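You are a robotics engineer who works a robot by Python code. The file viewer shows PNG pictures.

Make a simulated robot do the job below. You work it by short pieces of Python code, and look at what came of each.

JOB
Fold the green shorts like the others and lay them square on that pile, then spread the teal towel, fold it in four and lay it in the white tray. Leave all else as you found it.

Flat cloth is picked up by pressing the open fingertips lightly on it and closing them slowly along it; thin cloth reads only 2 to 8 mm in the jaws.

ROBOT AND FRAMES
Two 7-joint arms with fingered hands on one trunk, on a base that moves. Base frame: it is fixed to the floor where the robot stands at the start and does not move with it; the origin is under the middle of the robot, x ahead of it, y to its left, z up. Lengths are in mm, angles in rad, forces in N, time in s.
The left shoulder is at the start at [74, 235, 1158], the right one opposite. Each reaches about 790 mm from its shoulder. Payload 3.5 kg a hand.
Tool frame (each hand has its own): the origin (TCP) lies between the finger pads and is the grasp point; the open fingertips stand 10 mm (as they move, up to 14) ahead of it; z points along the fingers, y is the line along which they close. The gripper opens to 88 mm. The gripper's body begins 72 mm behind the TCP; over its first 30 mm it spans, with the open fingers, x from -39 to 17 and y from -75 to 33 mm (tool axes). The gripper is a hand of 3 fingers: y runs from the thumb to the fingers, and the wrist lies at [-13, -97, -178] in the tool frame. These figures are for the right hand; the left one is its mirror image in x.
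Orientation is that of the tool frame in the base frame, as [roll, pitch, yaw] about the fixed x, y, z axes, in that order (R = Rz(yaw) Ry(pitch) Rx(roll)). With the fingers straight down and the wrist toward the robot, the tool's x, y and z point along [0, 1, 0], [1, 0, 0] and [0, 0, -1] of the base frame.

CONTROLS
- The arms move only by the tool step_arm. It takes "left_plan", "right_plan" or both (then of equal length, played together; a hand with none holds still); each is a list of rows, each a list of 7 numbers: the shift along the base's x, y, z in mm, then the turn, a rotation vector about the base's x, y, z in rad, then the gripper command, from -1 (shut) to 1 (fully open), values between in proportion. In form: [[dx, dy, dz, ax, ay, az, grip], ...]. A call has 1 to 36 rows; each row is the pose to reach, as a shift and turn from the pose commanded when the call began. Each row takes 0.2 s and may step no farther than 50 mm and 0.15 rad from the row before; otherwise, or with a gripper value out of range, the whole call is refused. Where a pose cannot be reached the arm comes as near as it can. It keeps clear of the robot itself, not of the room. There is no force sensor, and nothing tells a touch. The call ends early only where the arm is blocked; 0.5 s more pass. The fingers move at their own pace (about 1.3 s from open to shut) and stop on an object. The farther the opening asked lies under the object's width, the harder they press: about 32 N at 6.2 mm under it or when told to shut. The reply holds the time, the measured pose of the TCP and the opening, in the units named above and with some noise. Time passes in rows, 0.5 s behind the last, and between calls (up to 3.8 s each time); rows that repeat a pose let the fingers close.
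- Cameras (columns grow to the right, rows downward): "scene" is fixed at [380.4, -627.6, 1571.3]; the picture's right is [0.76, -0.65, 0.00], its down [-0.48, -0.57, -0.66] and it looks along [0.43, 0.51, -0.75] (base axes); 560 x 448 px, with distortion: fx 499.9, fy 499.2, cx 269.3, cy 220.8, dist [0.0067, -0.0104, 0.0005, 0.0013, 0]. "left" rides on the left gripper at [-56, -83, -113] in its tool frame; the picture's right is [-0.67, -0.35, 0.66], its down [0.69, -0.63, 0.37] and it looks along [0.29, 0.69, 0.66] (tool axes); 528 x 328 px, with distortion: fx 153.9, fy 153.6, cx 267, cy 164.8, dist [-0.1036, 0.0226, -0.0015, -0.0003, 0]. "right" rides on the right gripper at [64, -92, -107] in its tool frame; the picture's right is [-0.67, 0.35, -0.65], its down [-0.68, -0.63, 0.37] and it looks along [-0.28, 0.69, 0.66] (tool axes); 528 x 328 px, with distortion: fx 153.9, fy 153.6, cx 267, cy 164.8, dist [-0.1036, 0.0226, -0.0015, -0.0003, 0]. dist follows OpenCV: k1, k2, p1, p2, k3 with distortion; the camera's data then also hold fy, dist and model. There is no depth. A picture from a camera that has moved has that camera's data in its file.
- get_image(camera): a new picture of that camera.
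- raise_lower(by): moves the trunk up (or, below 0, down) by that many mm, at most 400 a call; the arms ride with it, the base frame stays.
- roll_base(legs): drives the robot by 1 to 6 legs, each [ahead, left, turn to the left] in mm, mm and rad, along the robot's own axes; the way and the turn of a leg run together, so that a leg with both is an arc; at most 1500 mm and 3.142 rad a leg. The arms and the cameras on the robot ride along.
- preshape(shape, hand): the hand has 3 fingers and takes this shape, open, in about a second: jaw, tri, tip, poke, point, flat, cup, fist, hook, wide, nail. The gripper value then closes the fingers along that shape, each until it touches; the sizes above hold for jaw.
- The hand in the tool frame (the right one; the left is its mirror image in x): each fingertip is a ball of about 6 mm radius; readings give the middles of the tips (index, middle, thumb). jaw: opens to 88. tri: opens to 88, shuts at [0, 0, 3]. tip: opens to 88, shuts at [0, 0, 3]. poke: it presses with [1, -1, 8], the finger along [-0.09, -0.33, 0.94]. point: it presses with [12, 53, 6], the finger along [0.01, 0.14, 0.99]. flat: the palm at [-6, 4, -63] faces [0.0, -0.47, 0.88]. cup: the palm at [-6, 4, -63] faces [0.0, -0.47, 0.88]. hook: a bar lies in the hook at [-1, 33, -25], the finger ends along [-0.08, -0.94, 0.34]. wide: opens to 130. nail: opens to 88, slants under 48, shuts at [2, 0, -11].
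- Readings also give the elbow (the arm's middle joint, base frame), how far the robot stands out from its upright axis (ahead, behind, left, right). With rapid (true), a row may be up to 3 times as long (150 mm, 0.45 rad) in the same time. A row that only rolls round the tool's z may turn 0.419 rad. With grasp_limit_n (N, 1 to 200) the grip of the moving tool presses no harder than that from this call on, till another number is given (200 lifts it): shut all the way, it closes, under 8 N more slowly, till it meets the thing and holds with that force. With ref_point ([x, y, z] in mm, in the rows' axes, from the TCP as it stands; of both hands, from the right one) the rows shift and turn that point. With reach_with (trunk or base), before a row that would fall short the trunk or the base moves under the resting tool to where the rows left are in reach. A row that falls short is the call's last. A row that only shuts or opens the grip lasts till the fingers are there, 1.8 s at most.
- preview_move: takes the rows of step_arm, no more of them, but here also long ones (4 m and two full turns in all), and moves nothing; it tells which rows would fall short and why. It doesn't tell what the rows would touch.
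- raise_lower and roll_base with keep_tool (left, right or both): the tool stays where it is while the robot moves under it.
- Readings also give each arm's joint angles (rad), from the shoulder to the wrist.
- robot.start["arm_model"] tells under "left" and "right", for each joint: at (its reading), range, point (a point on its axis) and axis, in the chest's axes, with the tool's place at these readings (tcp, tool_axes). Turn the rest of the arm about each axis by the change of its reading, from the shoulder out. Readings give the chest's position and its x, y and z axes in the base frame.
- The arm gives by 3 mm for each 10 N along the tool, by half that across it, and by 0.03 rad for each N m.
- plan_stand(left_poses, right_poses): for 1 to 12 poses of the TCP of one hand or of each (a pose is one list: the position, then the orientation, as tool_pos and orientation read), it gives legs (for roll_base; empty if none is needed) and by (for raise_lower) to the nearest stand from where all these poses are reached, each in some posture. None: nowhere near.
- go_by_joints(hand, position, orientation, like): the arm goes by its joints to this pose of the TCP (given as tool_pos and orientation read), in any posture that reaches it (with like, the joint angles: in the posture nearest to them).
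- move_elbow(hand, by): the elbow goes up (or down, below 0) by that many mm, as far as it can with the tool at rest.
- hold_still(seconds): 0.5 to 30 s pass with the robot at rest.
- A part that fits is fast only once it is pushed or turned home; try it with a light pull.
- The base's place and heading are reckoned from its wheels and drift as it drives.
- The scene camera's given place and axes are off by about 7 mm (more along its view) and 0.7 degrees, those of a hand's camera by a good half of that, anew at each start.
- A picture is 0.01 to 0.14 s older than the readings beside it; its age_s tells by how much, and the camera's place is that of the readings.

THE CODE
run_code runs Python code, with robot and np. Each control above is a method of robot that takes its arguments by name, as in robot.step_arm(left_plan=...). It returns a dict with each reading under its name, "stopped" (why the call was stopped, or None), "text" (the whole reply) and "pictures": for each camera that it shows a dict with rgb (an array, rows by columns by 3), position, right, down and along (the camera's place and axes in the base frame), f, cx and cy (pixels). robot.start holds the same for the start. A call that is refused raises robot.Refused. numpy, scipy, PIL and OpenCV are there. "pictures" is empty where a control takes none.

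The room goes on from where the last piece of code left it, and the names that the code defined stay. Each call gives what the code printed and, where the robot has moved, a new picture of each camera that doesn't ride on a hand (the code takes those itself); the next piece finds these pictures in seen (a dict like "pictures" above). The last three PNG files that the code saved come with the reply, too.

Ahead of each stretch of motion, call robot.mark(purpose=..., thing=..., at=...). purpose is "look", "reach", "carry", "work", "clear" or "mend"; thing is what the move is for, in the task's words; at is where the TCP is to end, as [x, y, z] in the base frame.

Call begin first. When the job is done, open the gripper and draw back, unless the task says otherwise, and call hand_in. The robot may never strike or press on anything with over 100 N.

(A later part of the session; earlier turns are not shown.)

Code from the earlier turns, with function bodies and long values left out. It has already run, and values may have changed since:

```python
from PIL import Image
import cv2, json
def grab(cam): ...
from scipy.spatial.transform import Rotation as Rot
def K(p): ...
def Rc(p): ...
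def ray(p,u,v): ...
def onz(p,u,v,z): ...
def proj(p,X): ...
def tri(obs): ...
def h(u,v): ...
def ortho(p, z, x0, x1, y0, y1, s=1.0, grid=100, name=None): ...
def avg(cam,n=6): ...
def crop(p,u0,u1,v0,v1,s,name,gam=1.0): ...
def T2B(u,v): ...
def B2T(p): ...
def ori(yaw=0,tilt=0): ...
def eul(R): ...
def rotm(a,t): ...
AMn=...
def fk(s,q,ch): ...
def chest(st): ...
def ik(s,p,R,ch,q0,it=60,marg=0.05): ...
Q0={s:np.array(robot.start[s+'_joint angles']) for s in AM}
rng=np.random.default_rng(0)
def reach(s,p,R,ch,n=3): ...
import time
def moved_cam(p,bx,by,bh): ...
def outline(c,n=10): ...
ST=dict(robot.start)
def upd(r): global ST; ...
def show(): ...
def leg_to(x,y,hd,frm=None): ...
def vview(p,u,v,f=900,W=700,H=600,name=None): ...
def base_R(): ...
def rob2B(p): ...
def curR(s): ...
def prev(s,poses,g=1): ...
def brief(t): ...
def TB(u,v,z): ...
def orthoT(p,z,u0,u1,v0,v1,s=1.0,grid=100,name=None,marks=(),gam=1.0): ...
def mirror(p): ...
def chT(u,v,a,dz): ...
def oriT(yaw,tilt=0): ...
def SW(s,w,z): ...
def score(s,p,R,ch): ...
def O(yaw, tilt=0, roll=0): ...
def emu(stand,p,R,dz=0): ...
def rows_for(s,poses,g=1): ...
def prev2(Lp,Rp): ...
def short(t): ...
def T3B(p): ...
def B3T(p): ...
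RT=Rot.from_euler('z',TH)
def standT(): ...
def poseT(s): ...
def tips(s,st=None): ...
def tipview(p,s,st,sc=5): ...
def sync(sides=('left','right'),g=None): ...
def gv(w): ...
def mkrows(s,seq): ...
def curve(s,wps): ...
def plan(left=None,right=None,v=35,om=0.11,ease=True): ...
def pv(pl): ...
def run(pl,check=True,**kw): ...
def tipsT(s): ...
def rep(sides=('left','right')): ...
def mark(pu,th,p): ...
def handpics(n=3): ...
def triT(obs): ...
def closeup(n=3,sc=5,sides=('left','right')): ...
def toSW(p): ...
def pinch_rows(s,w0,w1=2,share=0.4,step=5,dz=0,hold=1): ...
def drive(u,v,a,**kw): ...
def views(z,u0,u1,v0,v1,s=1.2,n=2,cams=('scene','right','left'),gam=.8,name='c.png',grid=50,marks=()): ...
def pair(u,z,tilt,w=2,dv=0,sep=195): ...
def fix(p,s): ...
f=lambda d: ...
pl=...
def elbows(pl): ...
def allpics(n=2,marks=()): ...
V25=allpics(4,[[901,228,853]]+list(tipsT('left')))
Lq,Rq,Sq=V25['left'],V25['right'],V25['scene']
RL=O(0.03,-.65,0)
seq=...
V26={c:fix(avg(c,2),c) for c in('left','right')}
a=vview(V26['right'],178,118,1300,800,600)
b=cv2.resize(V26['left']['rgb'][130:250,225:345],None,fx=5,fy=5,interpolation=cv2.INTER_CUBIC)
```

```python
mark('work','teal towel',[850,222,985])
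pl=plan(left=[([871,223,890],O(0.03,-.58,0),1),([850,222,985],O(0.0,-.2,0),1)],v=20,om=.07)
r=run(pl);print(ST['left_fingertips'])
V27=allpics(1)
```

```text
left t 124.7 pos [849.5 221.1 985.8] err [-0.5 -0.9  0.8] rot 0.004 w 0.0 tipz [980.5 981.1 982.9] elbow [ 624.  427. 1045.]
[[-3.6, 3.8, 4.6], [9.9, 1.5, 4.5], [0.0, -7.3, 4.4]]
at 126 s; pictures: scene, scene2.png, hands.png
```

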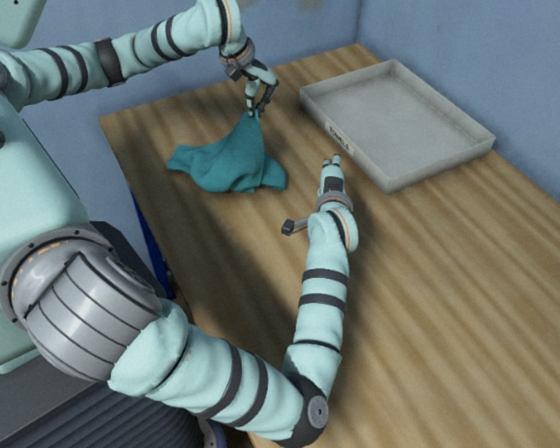

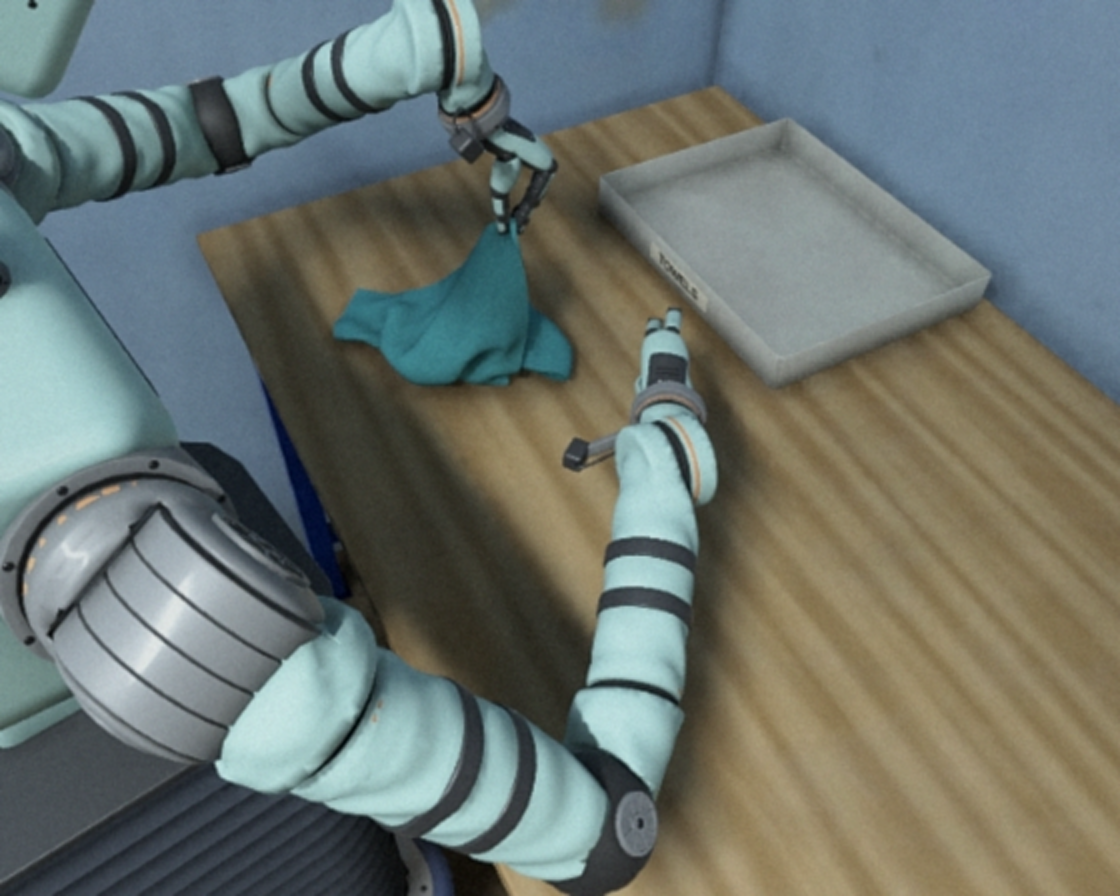

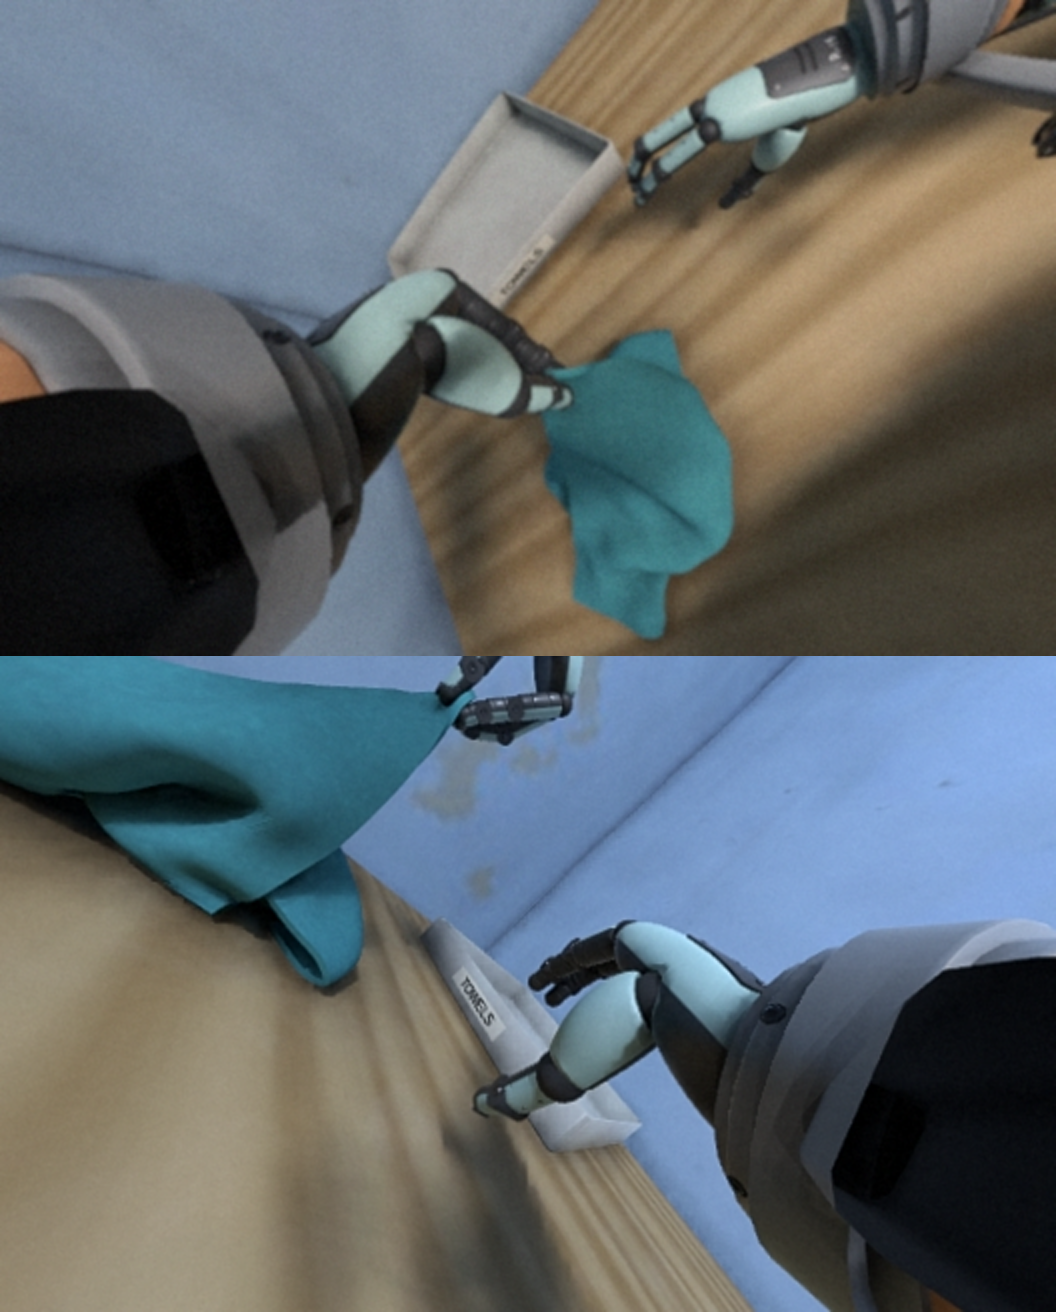

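```python
mark('work','teal towel',[850,190,1340])
pl=plan(left=[([840,225,1150],O(-.05,.2,0),1),([850,190,1340],O(-.15,.6,0),1)],right=[([900,-20,950],O(1.0,.8,0),66),([880,-60,1030],O(1.05,.95,0),66)],v=28,om=.08)
print(elbows(pl))
r=run(pl);print(ST['left_fingertips'])
if r:V28=allpics(2)
```

```text
{'left': {'low': array([ 624.,  429., 1048., 1190.,    0.]), 'last': array([ 665.,  394., 1197., 1432.,    0.]), 'vmax': np.float64(447.0), 'q': array([ 1.65,  0.65, -0.26,  1.88,  1.56, -2.26,  1.49])}, 'right': {'low': array([ 643., -311.,  925.,  958.,    0.]), 'last': array([ 622., -461., 1129., 1055.,    0.]), 'vmax': np.float64(-311.0), 'q': array([ 0.74,  1.49, -0.87,  2.13,  1.19,  0.31,  0.03])}}
left t 131.1 pos [ 849.3  188.5 1340.8] err [-0.7 -1.5  0.8] rot 0.007 w 0.0 tipz [1339.1 1337.9 1333.1] elbow [ 662.  395. 1203.]
right t 131.1 pos [ 879.   -60.9 1030. ] err [-1.  -0.9 -0. ] rot 0.005 w 66.9 tipz [1058.6 1059.4  996. ] elbow [ 619. -463. 1129.]
[[-3.6, 3.8, 4.6], [9.9, 1.5, 4.5], [0.0, -7.3, 4.4]]
at 134 s; pictures: scene, scene2.png, hands.png
```

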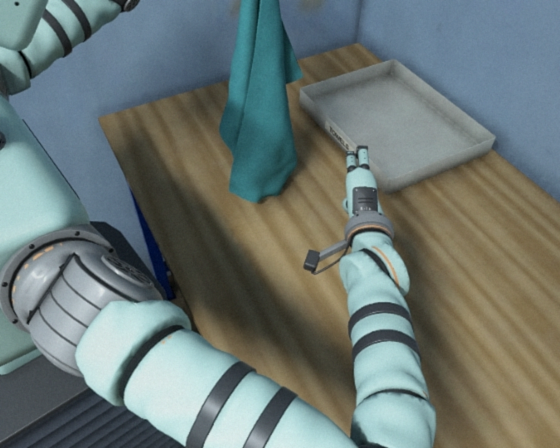

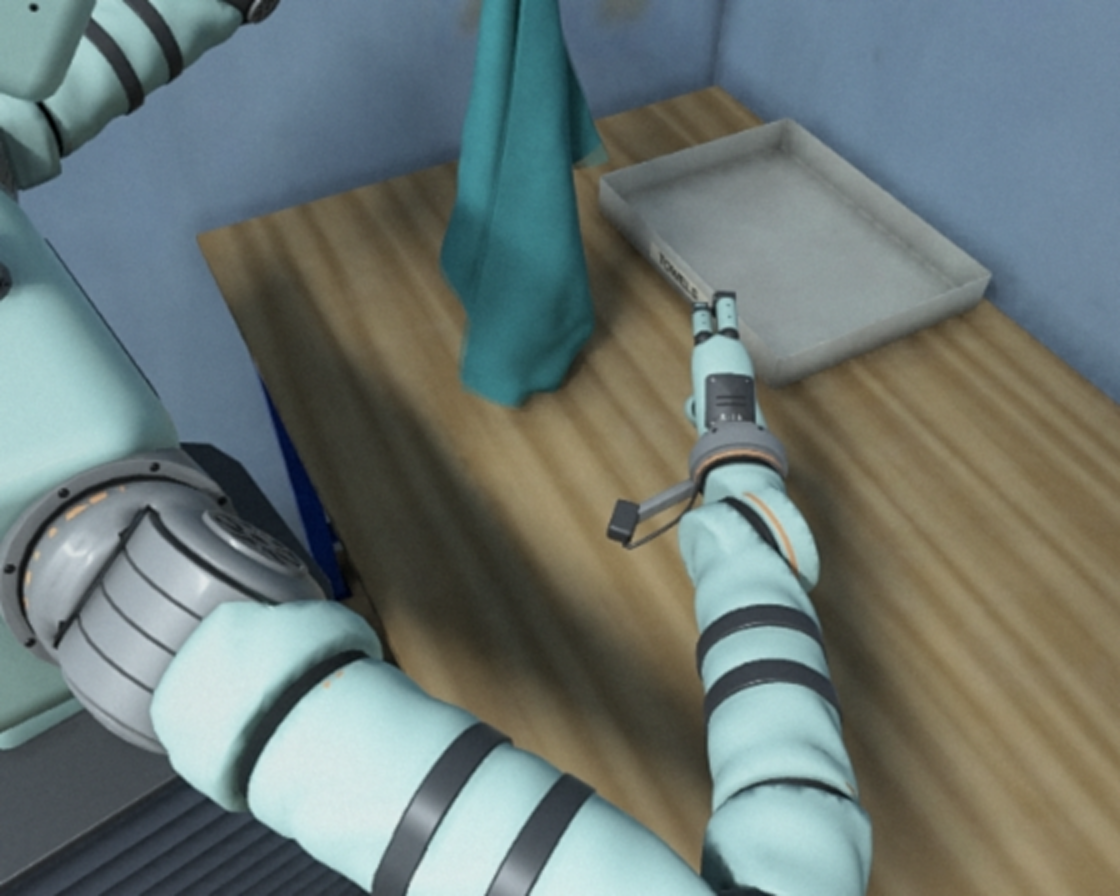

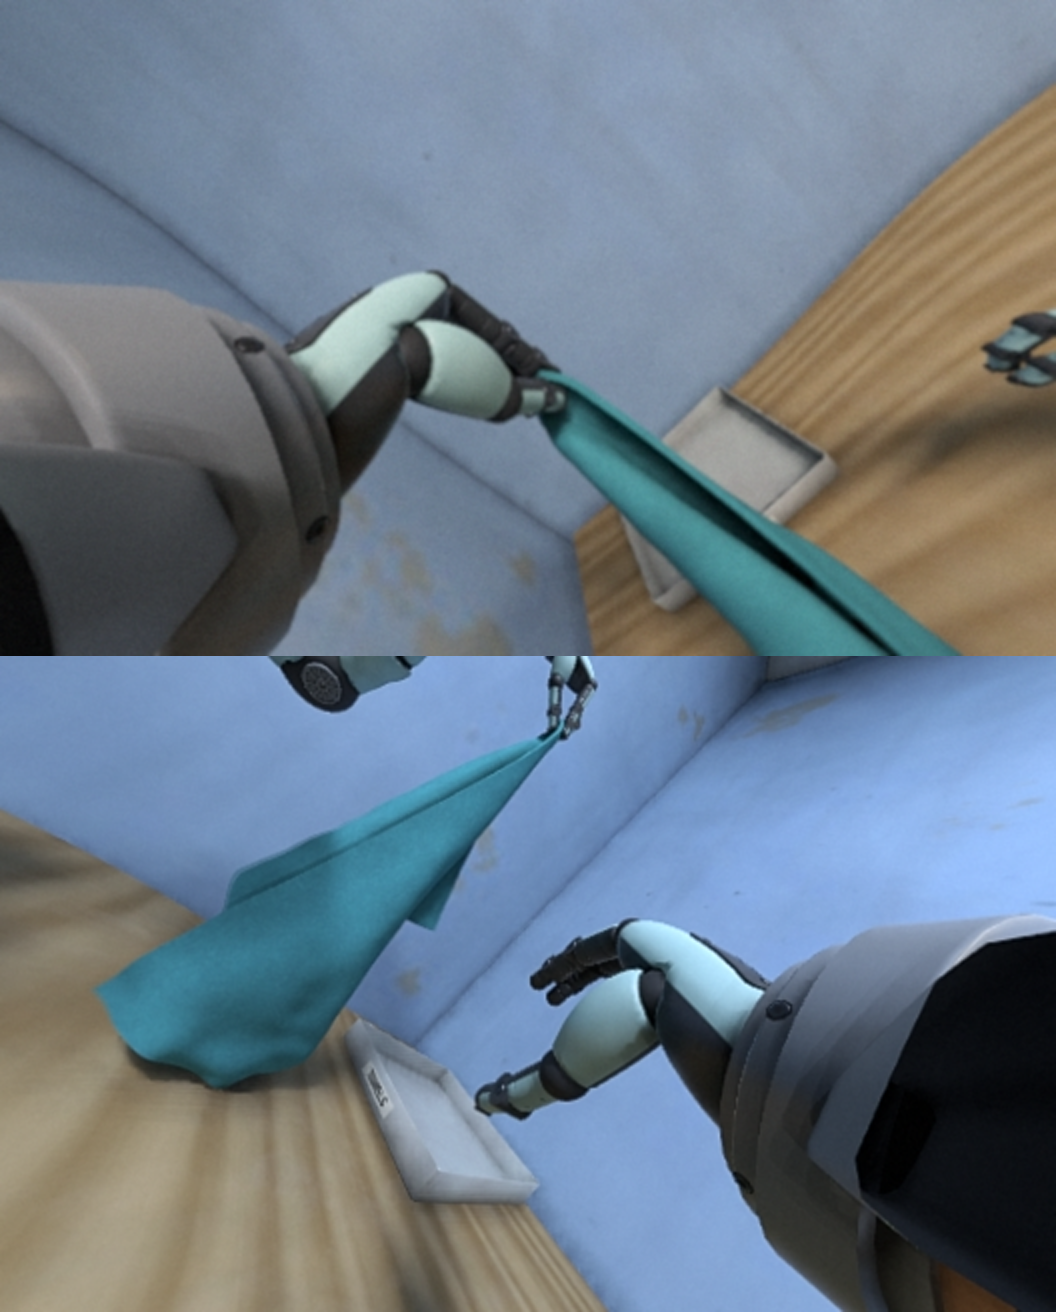

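```python
Lq,Rq,Sq=V28['left'],V28['right'],V28['scene']
print('mid corner',triT([(Sq,*h(607,160)),(Rq,*h(435,929-656))]))
print('low left',triT([(Sq,*h(463,382)),(Rq,*h(96,990-656))]))
print('bulge',triT([(Sq,*h(441,262)),(Rq,*h(233,878-656))]))
a=vview(Rq,160,130,420,620,900);b=cv2.resize(Sq['rgb'][0:225,200:330],None,fx=4,fy=4,interpolation=cv2.INTER_CUBIC)
Image.fromarray(np.hstack([a,b])).save('a.png')
```

```text
mid corner (array([ 925.8,  175.5, 1058.6]), [0.3, 0.3])
low left (array([769. , 175.7, 843.3]), [0.1, 0.1])
bulge (array([773.2, 225.5, 959.6]), [2.5, 2.5])
at 134 s; pictures: a.png
```

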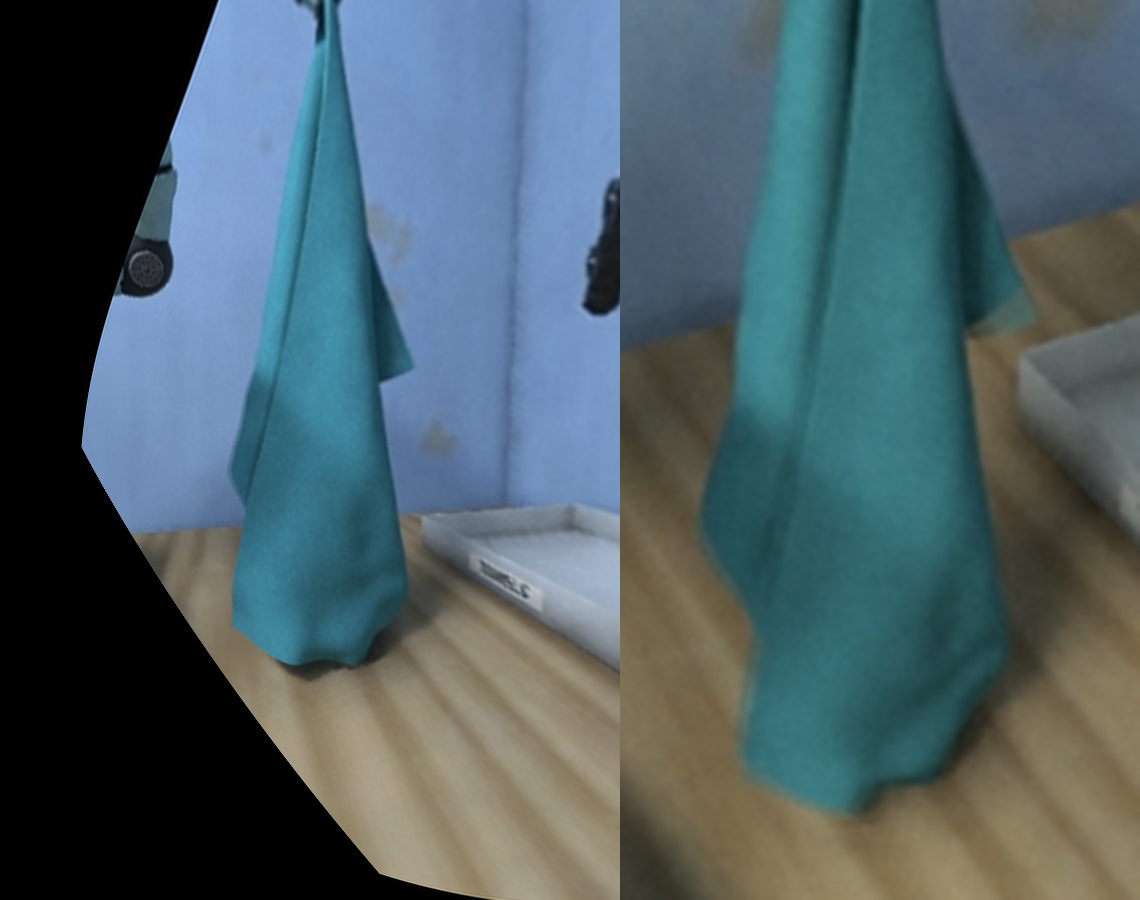

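```python
V29={c:fix(avg(c,3),c) for c in('scene','right')};Rq,Sq=V29['right'],V29['scene']
ims=[cv2.resize(Rq['rgb'][100:230,30:180],None,fx=6,fy=6,interpolation=cv2.INTER_CUBIC),cv2.resize(Sq['rgb'][90:220,205:315],None,fx=6,fy=6,interpolation=cv2.INTER_CUBIC)]
Image.fromarray(np.hstack(ims)).save('a.png')
for yw,rl in[(-1.3,-.8),(-1.0,-.8),(-.7,-.8),(-1.0,-.5),(-.7,-1.1)]:
    R=O(yw,0,rl);zt=R.apply([0,0,1]);G=np.array([790,176,868.])
    pl=plan(right=[([780,40,1000],O(.3,.5,-.4),60),(G-zt*80,R,56),(G,R,56)],v=40,om=.14)
    print(yw,rl,zt.round(2),len(pl['right']),short(pv(pl)),elbows(pl))
```

```text
-1.3 -0.8 [ 0.69  0.19 -0.7 ] 20 row 4: joint 4, 5 at its end; 18.0 mm and 0.087 rad {'right': {'low': array([ 498., -159.,  845., 1075.,    0.]), 'last': array([578., -40., 913., 983.,   0.]), 'vmax': np.float64(-36.0), 'q': array([ 0.72, -0.32, -0.89,  1.37,  1.05,  2.86, -1.93])}}
-1.0 -0.8 [ 0.6   0.39 -0.7 ] 18 row 4: joint 4, 5 at its end; 19.0 mm and 0.087 rad {'right': {'low': array([ 500., -160.,  845., 1075.,    0.]), 'last': array([516., -62., 880., 983.,   0.]), 'vmax': np.float64(-58.0), 'q': array([ 0.42, -0.34, -0.81,  1.62,  1.43,  2.09, -1.72])}}
-0.7 -0.8 [ 0.46  0.55 -0.7 ] 16 row 4: joint 4 at its end; 25.0 mm and 0.122 rad {'right': {'low': array([ 501., -159.,  846., 1074.,    0.]), 'last': array([457., -69., 872., 983.,   0.]), 'vmax': np.float64(-69.0), 'q': array([ 0.18, -0.39, -0.71,  1.8 ,  1.72,  1.56, -1.87])}}
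-1.0 -0.5 [ 0.4   0.26 -0.88] 18 row 4: joint 4 at its end; 25.0 mm and 0.122 rad {'right': {'low': array([ 543., -162.,  853., 1090.,    0.]), 'last': array([ 596.,  -55.,  912., 1018.,    0.]), 'vmax': np.float64(-34.0), 'q': array([ 0.75, -0.26, -0.82,  1.53,  1.27,  2.86, -2.33])}}
-0.7 -1.1 [ 0.57  0.68 -0.45] 17 row 4: joint 4, 5 at its end; 18.0 mm and 0.087 rad {'right': {'low': array([ 4.69e+02, -1.62e+02,  8.43e+02,  1.06e+03,  1.00e+00]), 'last': array([404., -78., 873., 937.,   0.]), 'vmax': np.float64(-78.0), 'q': array([-0.05, -0.4 , -0.7 ,  1.81,  1.75,  1.01, -1.45])}}
at 134 s; pictures: scene, a.png
```

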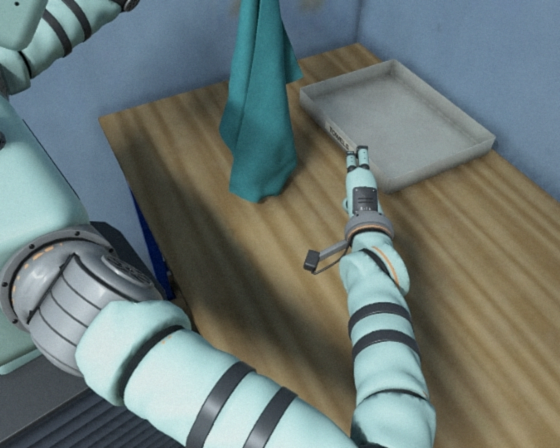

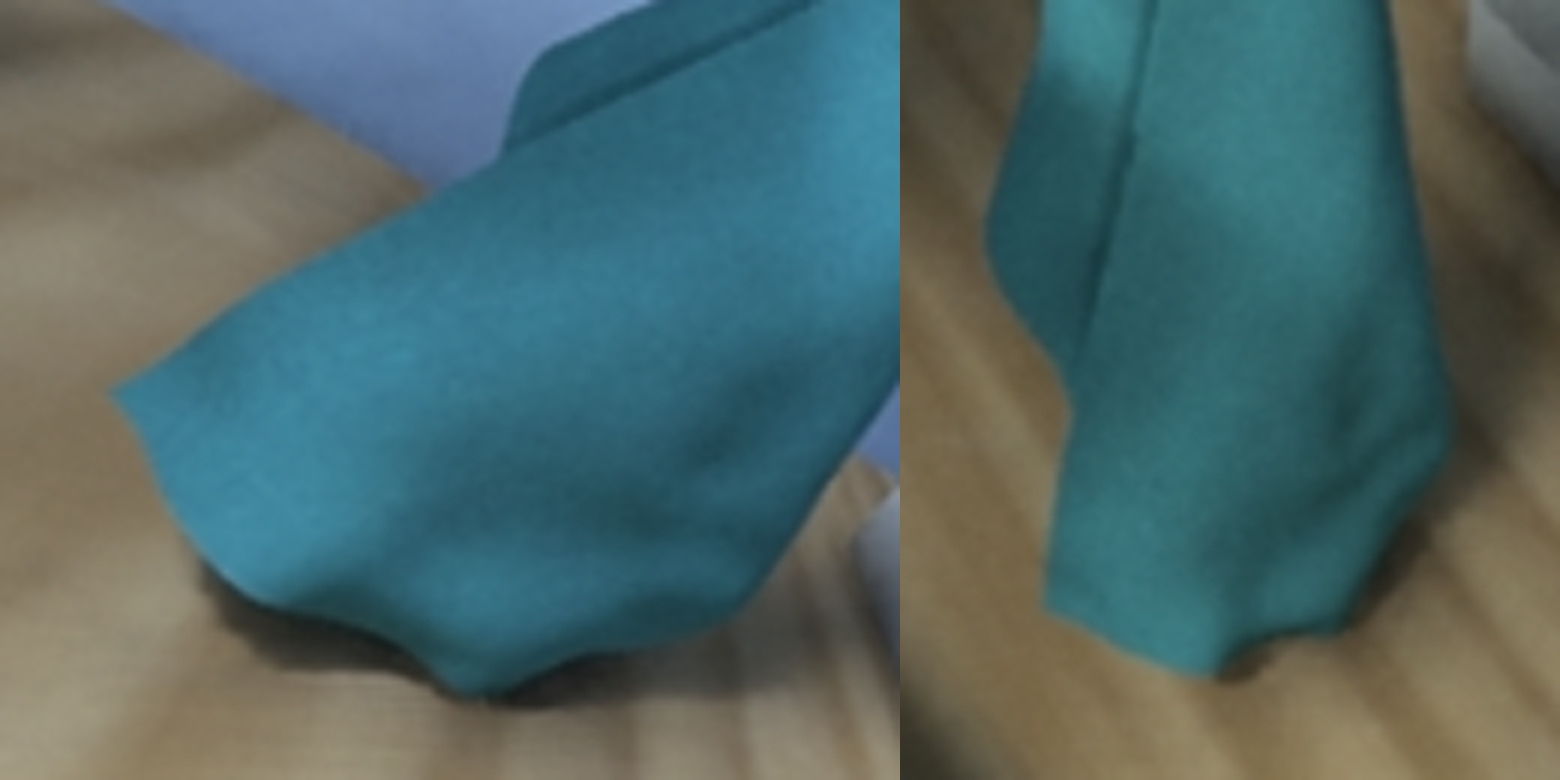

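```python
for p in[(900,100,1440),(880,140,1440),(900,60,1420)]:
  for yw,tl in[(.6,.6),(1.0,.6),(1.3,.6),(1.0,.9)]:
    pl=plan(left=[(p,O(yw,tl,0),1)],v=30,om=.1)
    print(p,yw,tl,short(pv(pl)),elbows(pl)['left']['last'])
for G in[(880,40,945),(900,0,925)]:
  for yw,rl in[(-.9,-.8),(-.5,-.8),(-.1,-.8),(-.5,-1.2),(-.1,-1.2)]:
    R=O(yw,0,rl);zt=R.apply([0,0,1]);G=np.array(G,float)
    pl=plan(right=[([860,-130,1020],O(.4,.5,-.3),60),(G-zt*80,R,56),(G,R,56)],v=40,om=.14)
    e=elbows(pl)['right'];print(G,yw,rl,short(pv(pl)),e['low'],e['last'])
```

```text
(900, 100, 1440) 0.6 0.6 ok [ 626.  197. 1350. 1532.    0.]
(900, 100, 1440) 1.0 0.6 row 12: body; 15.0 mm and 0.122 rad [ 567.   93. 1351. 1527.   42.]
(900, 100, 1440) 1.3 0.6 row 13: body; 11.0 mm and 0.122 rad [ 565.   81. 1342. 1515.  106.]
(900, 100, 1440) 1.0 0.9 row 12: body; 7.0 mm and 0.052 rad [5.910e+02 9.800e+01 1.329e+03 1.474e+03 1.000e+00]
(880, 140, 1440) 0.6 0.6 ok [ 637.  249. 1346. 1532.    0.]
(880, 140, 1440) 1.0 0.6 ok [5.950e+02 1.470e+02 1.363e+03 1.532e+03 1.000e+00]
(880, 140, 1440) 1.3 0.6 row 14: body; 7.0 mm and 0.087 rad [ 575.   97. 1346. 1518.   49.]
(880, 140, 1440) 1.0 0.9 ok [ 616.  201. 1363. 1474.    0.]
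(900, 60, 1420) 0.6 0.6 ok [ 620.  167. 1344. 1512.    0.]
(900, 60, 1420) 1.0 0.6 row 11: body; 11.0 mm and 0.07 rad [ 562.   77. 1341. 1507.   54.]
(900, 60, 1420) 1.3 0.6 row 12: body; 8.0 mm and 0.07 rad [ 557.   65. 1331. 1495.  122.]
(900, 60, 1420) 1.0 0.9 row 11: body; 5.0 mm and 0.035 rad [ 581.   73. 1313. 1449.   12.]
[880.  40. 945.] -0.9 -0.8 row 9: joint 3, 4 at its end; 16.0 mm and 0.14 rad [ 776. -239. 1134. 1060.    0.] [ 776. -239. 1134. 1060.    0.]
[880.  40. 945.] -0.5 -0.8 row 11: joint 3, 4, 5 at its end; 7.0 mm and 0.035 rad [ 610. -469. 1137. 1061.    0.] [ 705.  -85. 1335. 1054.  117.]
[880.  40. 945.] -0.1 -0.8 ok [ 609. -469. 1137. 1061.    0.] [ 744. -245. 1298. 1060.    0.]
[880.  40. 945.] -0.5 -1.2 ok [ 7.530e+02 -3.170e+02  1.127e+03  9.980e+02  1.000e+00] [ 7.530e+02 -3.170e+02  1.127e+03  9.980e+02  1.000e+00]
[880.  40. 945.] -0.1 -1.2 ok [ 610. -469. 1136. 1061.    0.] [ 7.290e+02 -3.630e+02  1.146e+03  9.980e+02  1.000e+00]
[900.   0. 925.] -0.9 -0.8 row 10: joint 3, 4 at its end; 10.0 mm and 0.157 rad [ 766. -281. 1126. 1040.    0.] [ 766. -281. 1126. 1040.    0.]
[900.   0. 925.] -0.5 -0.8 row 12: joint 3, 5 at its end; 5.0 mm and 0.035 rad [ 610. -469. 1135. 1061.    0.] [ 721. -112. 1327. 1051.  128.]
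[900.   0. 925.] -0.1 -0.8 ok [ 610. -469. 1135. 1061.    0.] [ 741. -310. 1255. 1040.    0.]
[900.   0. 925.] -0.5 -1.2 ok [ 737. -349. 1126.  978.    0.] [ 737. -349. 1126.  978.    0.]
[900.   0. 925.] -0.1 -1.2 ok [ 610. -469. 1134. 1061.    0.] [ 712. -386. 1138.  978.    0.]
at 134 s; pictures: scene
```

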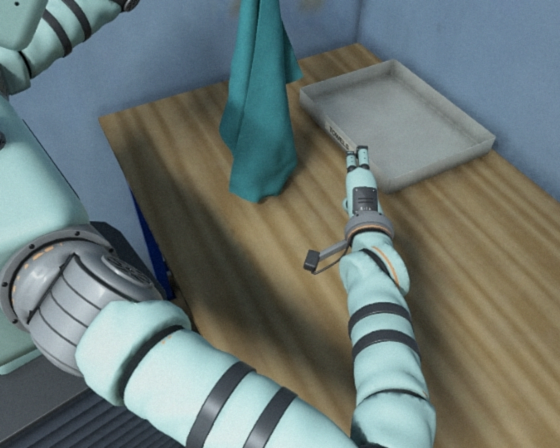

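```python
pl=plan(left=[([868,175,1400],O(.3,.68,0),1),([900,140,1425],O(.95,.8,0),1)],v=12,om=.075)
mark('work','teal towel',[900,140,1425])
r=run(pl);print(ST['left_fingertips'],ST['right_joint angles'])
if r:
    V30=allpics(1);V31=allpics(1)
    a=vview(V31['right'],175,110,420,620,900);b=cv2.resize(V31['scene']['rgb'][0:225,220:380],None,fx=4,fy=4,interpolation=cv2.INTER_CUBIC)
    Image.fromarray(np.hstack([a,b])).save('a.png')
```

```text
left t 137.8 pos [ 899.5  138.7 1426.3] err [-0.5 -1.3  1.3] rot 0.003 w 0.0 tipz [1425.2 1425.2 1417.5] elbow [ 610.  198. 1370.]
[[-4.1, 2.7, 4.4], [9.6, 3.3, 4.9], [1.9, -8.9, 3.4]] [0.716, 1.491, -0.834, 2.147, 1.232, 0.293, 0.002]
at 140 s; pictures: scene, scene2.png, hands.png, a.png
```

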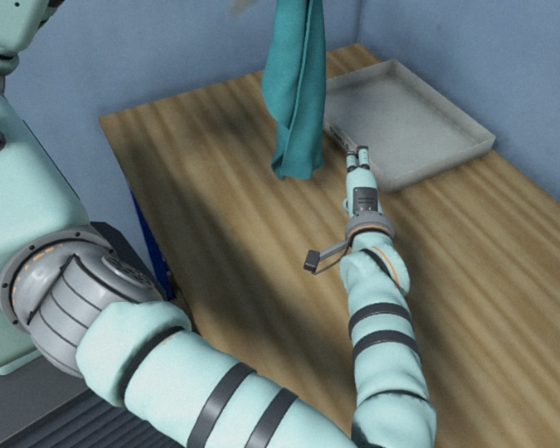

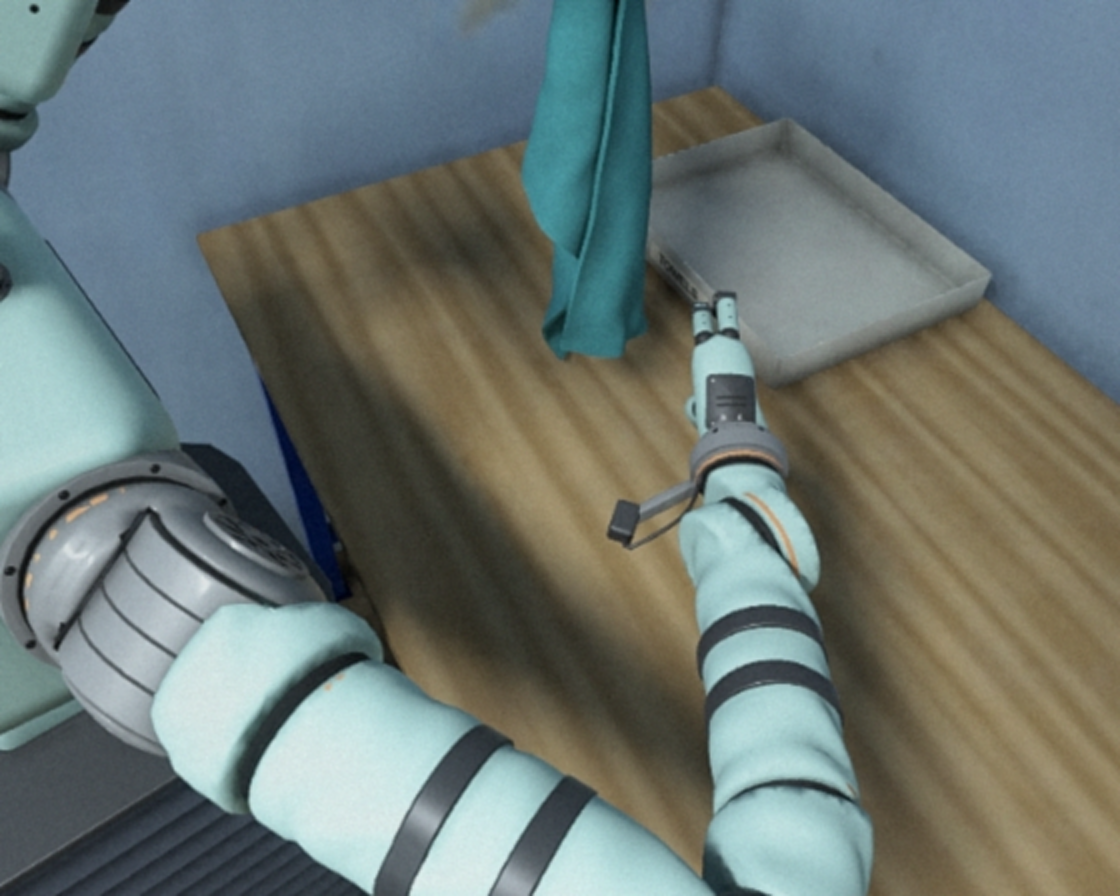

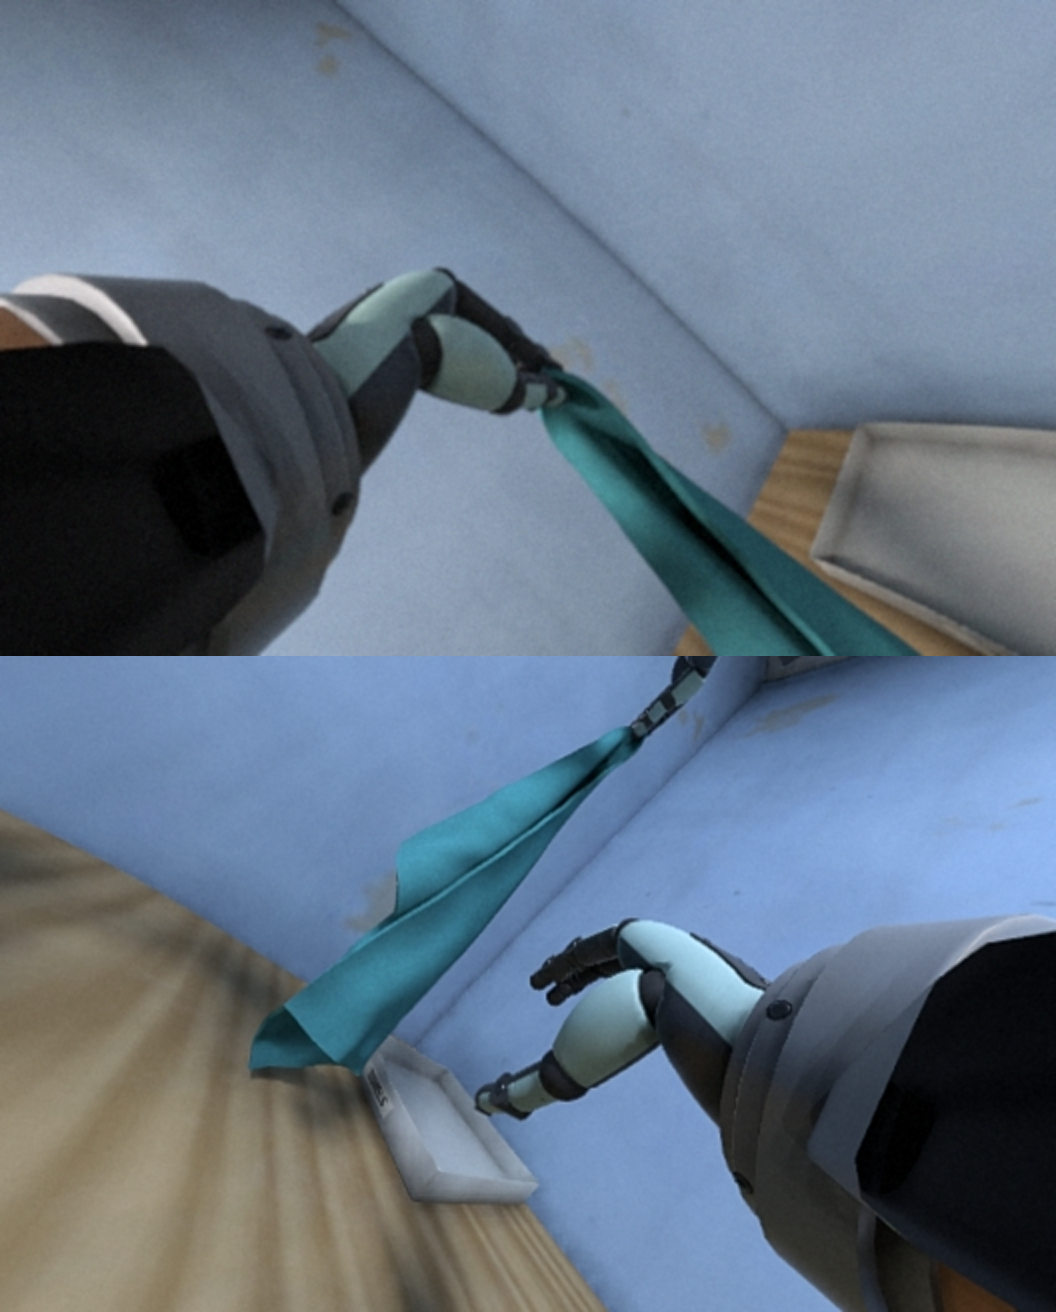

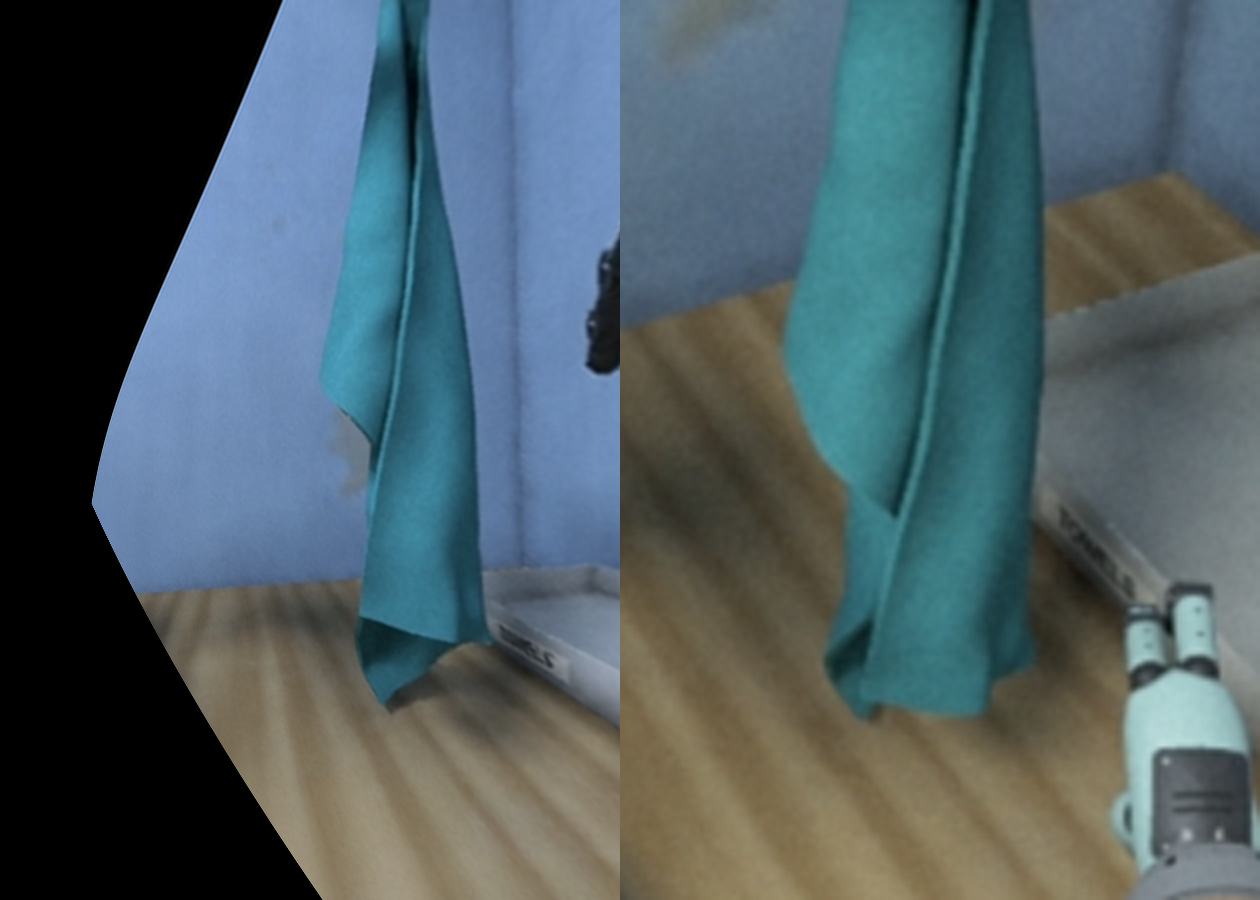

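```python
V32={c:fix(avg(c,3),c) for c in('scene','right')};Rq,Sq=V32['right'],V32['scene']
ims=[cv2.resize(Rq['rgb'][130:220,115:205],None,fx=9,fy=9,interpolation=cv2.INTER_CUBIC),cv2.resize(Sq['rgb'][110:200,255:335],None,fx=9,fy=9,interpolation=cv2.INTER_CUBIC)]
Image.fromarray((255*(np.hstack(ims)/255.)**.75).astype(np.uint8)).save('a.png')
print('C',triT([(Sq,280,176),(Rq,*h(284,1006-656))]))
print('wave',triT([(Sq,311.5,178),(Rq,*h(340,1063-656))]))
print('D',triT([(Sq,281,179.5),(Rq,*h(250,1072-656))]))
```

```text
C (array([837.7,  89. , 929.9]), [2.8, 2.8])
wave (array([890.4,  64.2, 921.5]), [1.5, 1.5])
D (array([893. , 186.6, 813. ]), [1.8, 1.8])
at 140 s; pictures: a.png
```

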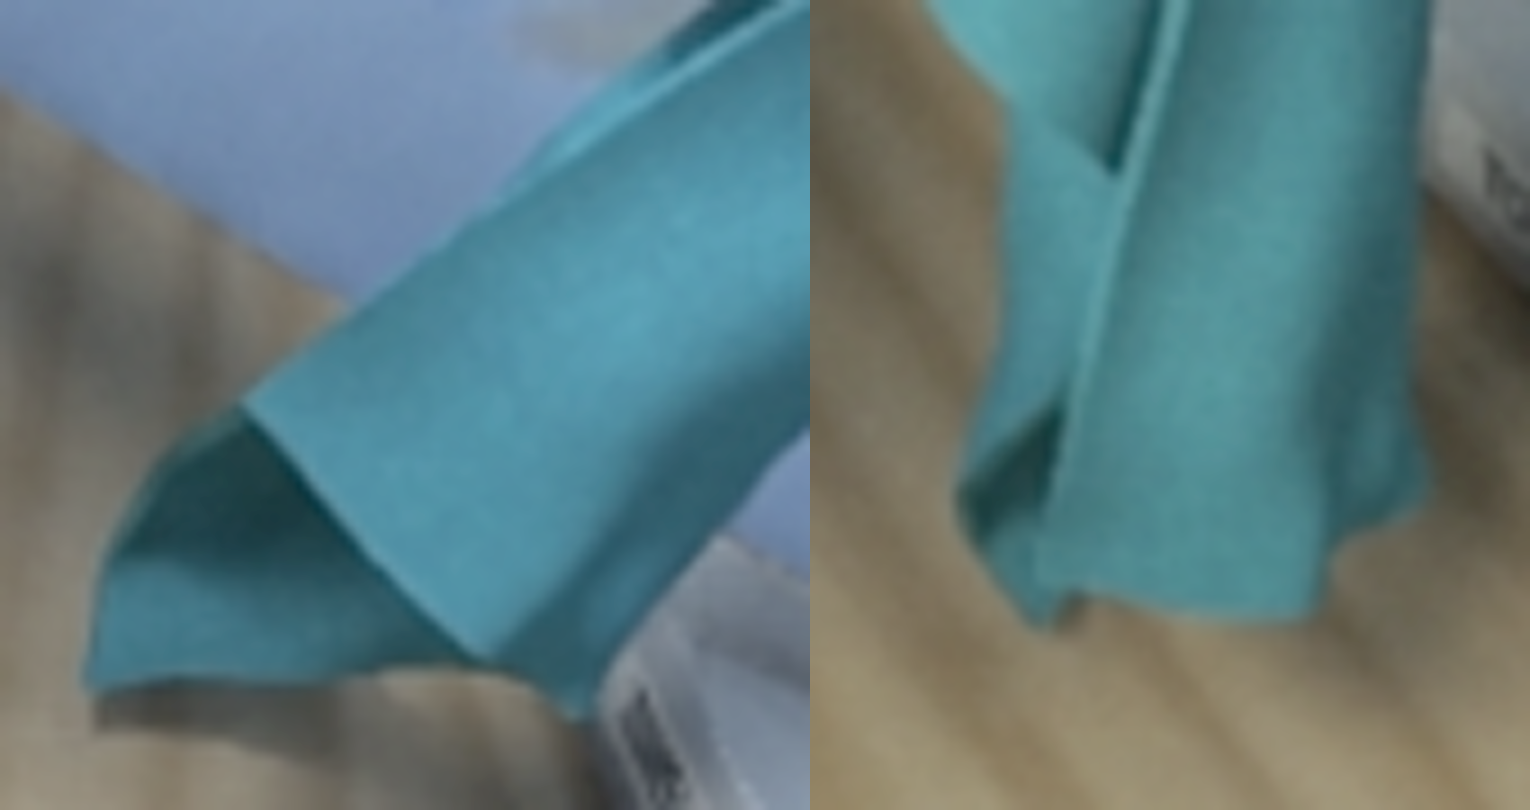

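```python
Cc,e=triT([(Sq,279.8,173.8),(Rq,141.8,174.2)]);print(Cc,e)
G=Cc+np.array([.9,-.43,0])*19+[0,0,20]
ch=chest(ST);rg=AMn['right']['rng'];t0=time.time()
def torob(p): st=standT();return Rot.from_euler('z',-st[2]).apply(np.array(p)-[st[0],st[1],0])
for yw in[-1.9,-1.6,-1.3,-1.0]:
  for rl in[-1.3,-.9,-.5]:
    sols=[]
    for k in range(14):
        q0=rng.uniform(rg[:,0],rg[:,1])*.6+.4*Q0['right']
        q,er,ps=ik('right',T3B(G),(RT*O(yw,0,rl)).as_matrix(),ch,q0,50,.12)
        E=B3T(ps[3])
        if er<1 and E[2]>900 and torob(E)[1]<-100: sols.append((np.minimum(q-rg[:,0],rg[:,1]-q).min(),q.round(2),torob(E).round()))
    sols.sort(key=lambda x:-x[0]);seen_=set()
    for s_ in sols:
        key=(s_[1][5]>0,s_[1][4]>0)
        if key not in seen_:seen_.add(key);print(yw,rl,round(s_[0],2),s_[1],s_[2])
print(time.time()-t0)
```

```text
[840.3  96.1 928.1] [2.0, 2.0]
-1.9 -0.9 0.12 [ 1.9   0.07 -1.84  1.22  2.67 -2.74 -1.26] [ 354. -116. 1180.]
-1.9 -0.5 0.47 [ 1.97  0.17 -1.83  1.18 -2.3   2.4  -0.52] [ 358. -137. 1209.]
-1.9 -0.5 0.16 [ 1.86  0.19 -1.66  1.18  2.7  -2.67 -1.62] [ 366. -150. 1183.]
-1.6 -1.3 0.17 [ 0.71 -0.21 -0.78  1.46 -0.08 -2.7  -2.48] [ 215. -135.  903.]
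-1.6 -1.3 0.13 [ 0.72 -0.2  -0.79  1.47  0.75  2.74 -1.66] [ 218. -137.  904.]
-1.6 -1.3 0.12 [ 1.93  0.02 -2.03  1.48  2.38 -2.74 -0.99] [ 349. -106. 1178.]
-1.6 -0.5 0.54 [ 2.16  0.19 -2.03  1.42 -1.99  1.94 -0.37] [ 344. -132. 1262.]
-1.3 -1.3 0.16 [ 0.79  0.09 -1.01  1.76  0.29 -2.71 -2.44] [ 253. -214.  908.]
-1.3 -0.9 0.12 [ 1.74  0.34 -1.67  1.79  2.06 -2.74 -1.52] [ 377. -205. 1160.]
-1.3 -0.5 0.12 [ 1.69  0.38 -1.46  1.65  2.26 -2.74 -1.9 ] [ 378. -219. 1152.]
-1.0 -1.3 0.54 [ 0.76  0.3  -1.06  1.98  1.63  2.26 -1.28] [ 254. -276.  910.]
-1.0 -1.3 0.18 [ 1.7   0.39 -1.91  1.98  1.48 -2.68 -1.37] [ 378. -226. 1147.]
-1.0 -0.9 0.37 [ 2.25  0.26 -2.2   1.98  1.55 -1.67 -1.94] [ 336. -145. 1292.]
-1.0 -0.9 0.31 [ 2.32  0.2  -2.26  1.98 -2.51  1.57  0.28] [ 324. -127. 1302.]
-1.0 -0.9 0.12 [ 1.64  0.5  -1.63  1.99  2.74  2.5  -0.78] [ 377. -258. 1145.]
-1.0 -0.5 0.13 [ 0.73 -0.25 -0.46  1.8   0.39 -2.73  2.77] [ 222. -128.  911.]
-1.0 -0.5 0.12 [ 0.74 -0.25 -0.46  1.8   1.18  2.74 -2.73] [ 223. -129.  911.]
1.3963143825531006
at 140 s; pictures: none, as the robot has not moved
```

```python
def trace(s,seq):
    ch=chest(ST);q=np.array(ST[s+'_joint angles']);out=[]
    for p,R,w in seq:
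        q,e,ps=ik(s,T3B(p),(RT*R).as_matrix(),ch,q,30,0.0);out.append(np.r_[q,B3T(ps[3]),e])
    return np.array(out)
np.set_printoptions(suppress=True,linewidth=170)
inw=np.array([.9,-.43,0])
for yw,tl,rl in[(-1.0,0,-1.3),(-1.2,0,-1.3),(-1.0,0,-.9),(-.8,0,-1.1),(-1.2,.3,-1.3),(-1.2,-.3,-1.3),(-1.0,0,-1.6)]:
    R=O(yw,tl,rl)
    wps=[([870,-110,1010],O(.8,.4,-.1),60),([840,-80,1000],O(0,0.1,-.6),60),([785,50,975],O(yw*.8,tl,rl*.9),60),(G-inw*50+[0,0,5],R,60),(G,R,60),([850,-50,1050],O(yw*.55,.15,rl*.6),1),([900,-280,1180],O(0,.3,0),1)]
    pl=plan(right=wps,v=45,om=.15)
    T=trace('right',pl['right']);i=np.argmin([np.linalg.norm(x[0]-G) for x in pl['right']])
    print(yw,tl,rl,len(T),short(pv(pl)),'| at G',T[i].round(2),'end',T[-1,:7].round(2),'maxerr',T[:,-1].max().round(),'minz',T[:,9].min().round())
```

```text
-1.0 0 -1.3 31 row 12: joint 4 at its end; 10.0 mm and 0.07 rad | at G [  0.1   -0.37  -0.54   1.98  -0.85  -1.15   2.33 445.45 -81.55 866.23   0.04] end [ 1.62  0.03  1.08  2.13  0.59 -2.86  0.29] maxerr 14.0 minz 858.0
-1.2 0 -1.3 33 row 12: joint 4 at its end; 3.0 mm and 0.035 rad | at G [  0.23  -0.36  -0.61   1.81  -0.97  -1.48   2.77 474.91 -73.71 869.68   0.03] end [ 1.61  0.03  1.08  2.13  0.59 -2.86  0.3 ] maxerr 15.0 minz 851.0
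-1.0 0 -0.9 30 row 12: joint 4 at its end; 11.0 mm and 0.07 rad | at G [  0.38  -0.35  -0.51   1.96  -0.42  -1.83   2.3  511.92 -67.32 876.84   0.02] end [ 1.61  0.03  1.08  2.13  0.59 -2.86  0.29] maxerr 7.0 minz 871.0
-0.8 0 -1.1 29 row 12: joint 4 at its end; 20.0 mm and 0.105 rad | at G [  0.15  -0.38  -0.47   2.07  -0.49  -1.27   1.98 457.92 -76.76 868.     0.03] end [ 1.62  0.03  1.08  2.13  0.59 -2.86  0.29] maxerr 11.0 minz 857.0
-1.2 0.3 -1.3 32 row 12: joint 4 at its end; 10.0 mm and 0.087 rad | at G [  0.15  -0.37  -0.59   1.84  -1.17  -1.27   2.45 456.29 -78.77 867.08   0.13] end [ 1.61  0.03  1.08  2.13  0.59 -2.86  0.3 ] maxerr 17.0 minz 863.0
-1.2 -0.3 -1.3 35 row 13: joint 4 at its end; 17.0 mm and 0.122 rad | at G [  0.26  -0.36  -0.58   1.9   -0.69  -1.6    2.89 482.87 -72.35 870.8    0.03] end [ 1.61  0.03  1.08  2.13  0.59 -2.86  0.3 ] maxerr 14.0 minz 857.0
-1.0 0 -1.6 33 row 12: joint 4 at its end; 7.0 mm and 0.052 rad | at G [ -0.01  -0.39  -0.5    1.87  -1.35  -0.75   2.76 418.94 -82.59 868.41   0.11] end [ 0.84  1.06  0.34  2.09  1.86 -2.53  1.52] maxerr 13.0 minz 844.0
at 140 s; pictures: scene
```

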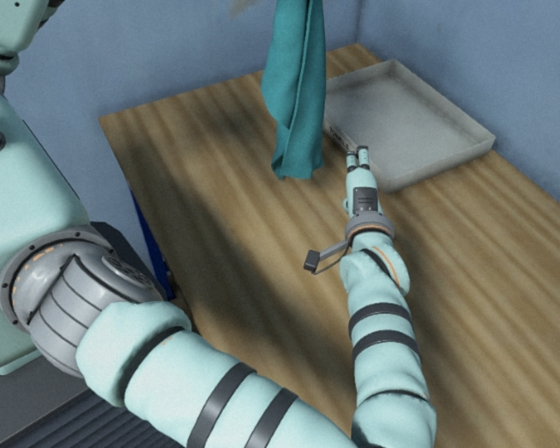

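```python
for p in[(975,110,1450),(990,90,1450),(990,130,1450),(1010,110,1445)]:
  for yw,tl in[(1.0,.8),(1.2,.8),(1.4,.8),(1.3,1.0)]:
    pl=plan(left=[(p,O(yw,tl,0),1)],v=20,om=.08)
    print(p,yw,tl,short(pv(pl)),elbows(pl)['left']['last'])
```

```text
(975, 110, 1450) 1.0 0.8 row 2: body; 15.0 mm and 0.017 rad [ 591.   96. 1327. 1488.   69.]
(975, 110, 1450) 1.2 0.8 row 2: body; 18.0 mm and 0.052 rad [ 594.  100. 1328. 1485.  106.]
(975, 110, 1450) 1.4 0.8 row 2: body; 15.0 mm and 0.087 rad [ 606.  144. 1350. 1482.  156.]
(975, 110, 1450) 1.3 1.0 row 2: body; 14.0 mm and 0.07 rad [ 598.   83. 1302. 1451.  111.]
(990, 90, 1450) 1.0 0.8 row 2: body; 15.0 mm and 0.0 rad [ 590.   91. 1324. 1483.   89.]
(990, 90, 1450) 1.2 0.8 row 2: body; 19.0 mm and 0.052 rad [ 587.   86. 1321. 1482.  132.]
(990, 90, 1450) 1.4 0.8 row 2: body; 20.0 mm and 0.087 rad [ 601.  134. 1349. 1479.  179.]
(990, 90, 1450) 1.3 1.0 row 2: body; 19.0 mm and 0.07 rad [ 611.  134. 1335. 1442.  131.]
(990, 130, 1450) 1.0 0.8 row 2: body; 15.0 mm and 0.0 rad [ 599.  106. 1327. 1487.   70.]
(990, 130, 1450) 1.2 0.8 row 2: body; 19.0 mm and 0.052 rad [ 614.  153. 1345. 1483.  112.]
(990, 130, 1450) 1.4 0.8 row 2: body; 17.0 mm and 0.087 rad [ 608.  146. 1348. 1483.  158.]
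(990, 130, 1450) 1.3 1.0 row 2: body; 16.0 mm and 0.07 rad [ 617.  143. 1333. 1448.  112.]
(1010, 110, 1445) 1.0 0.8 row 2: body; 17.0 mm and 0.0 rad [ 618.  153. 1339. 1476.   92.]
(1010, 110, 1445) 1.2 0.8 row 2: body; 21.0 mm and 0.052 rad [ 613.  147. 1342. 1474.  134.]
(1010, 110, 1445) 1.4 0.8 row 2: body; 22.0 mm and 0.087 rad [ 608.  142. 1345. 1474.  179.]
(1010, 110, 1445) 1.3 1.0 row 2: body; 21.0 mm and 0.07 rad [ 615.  135. 1330. 1440.  135.]
at 140 s; pictures: scene
```

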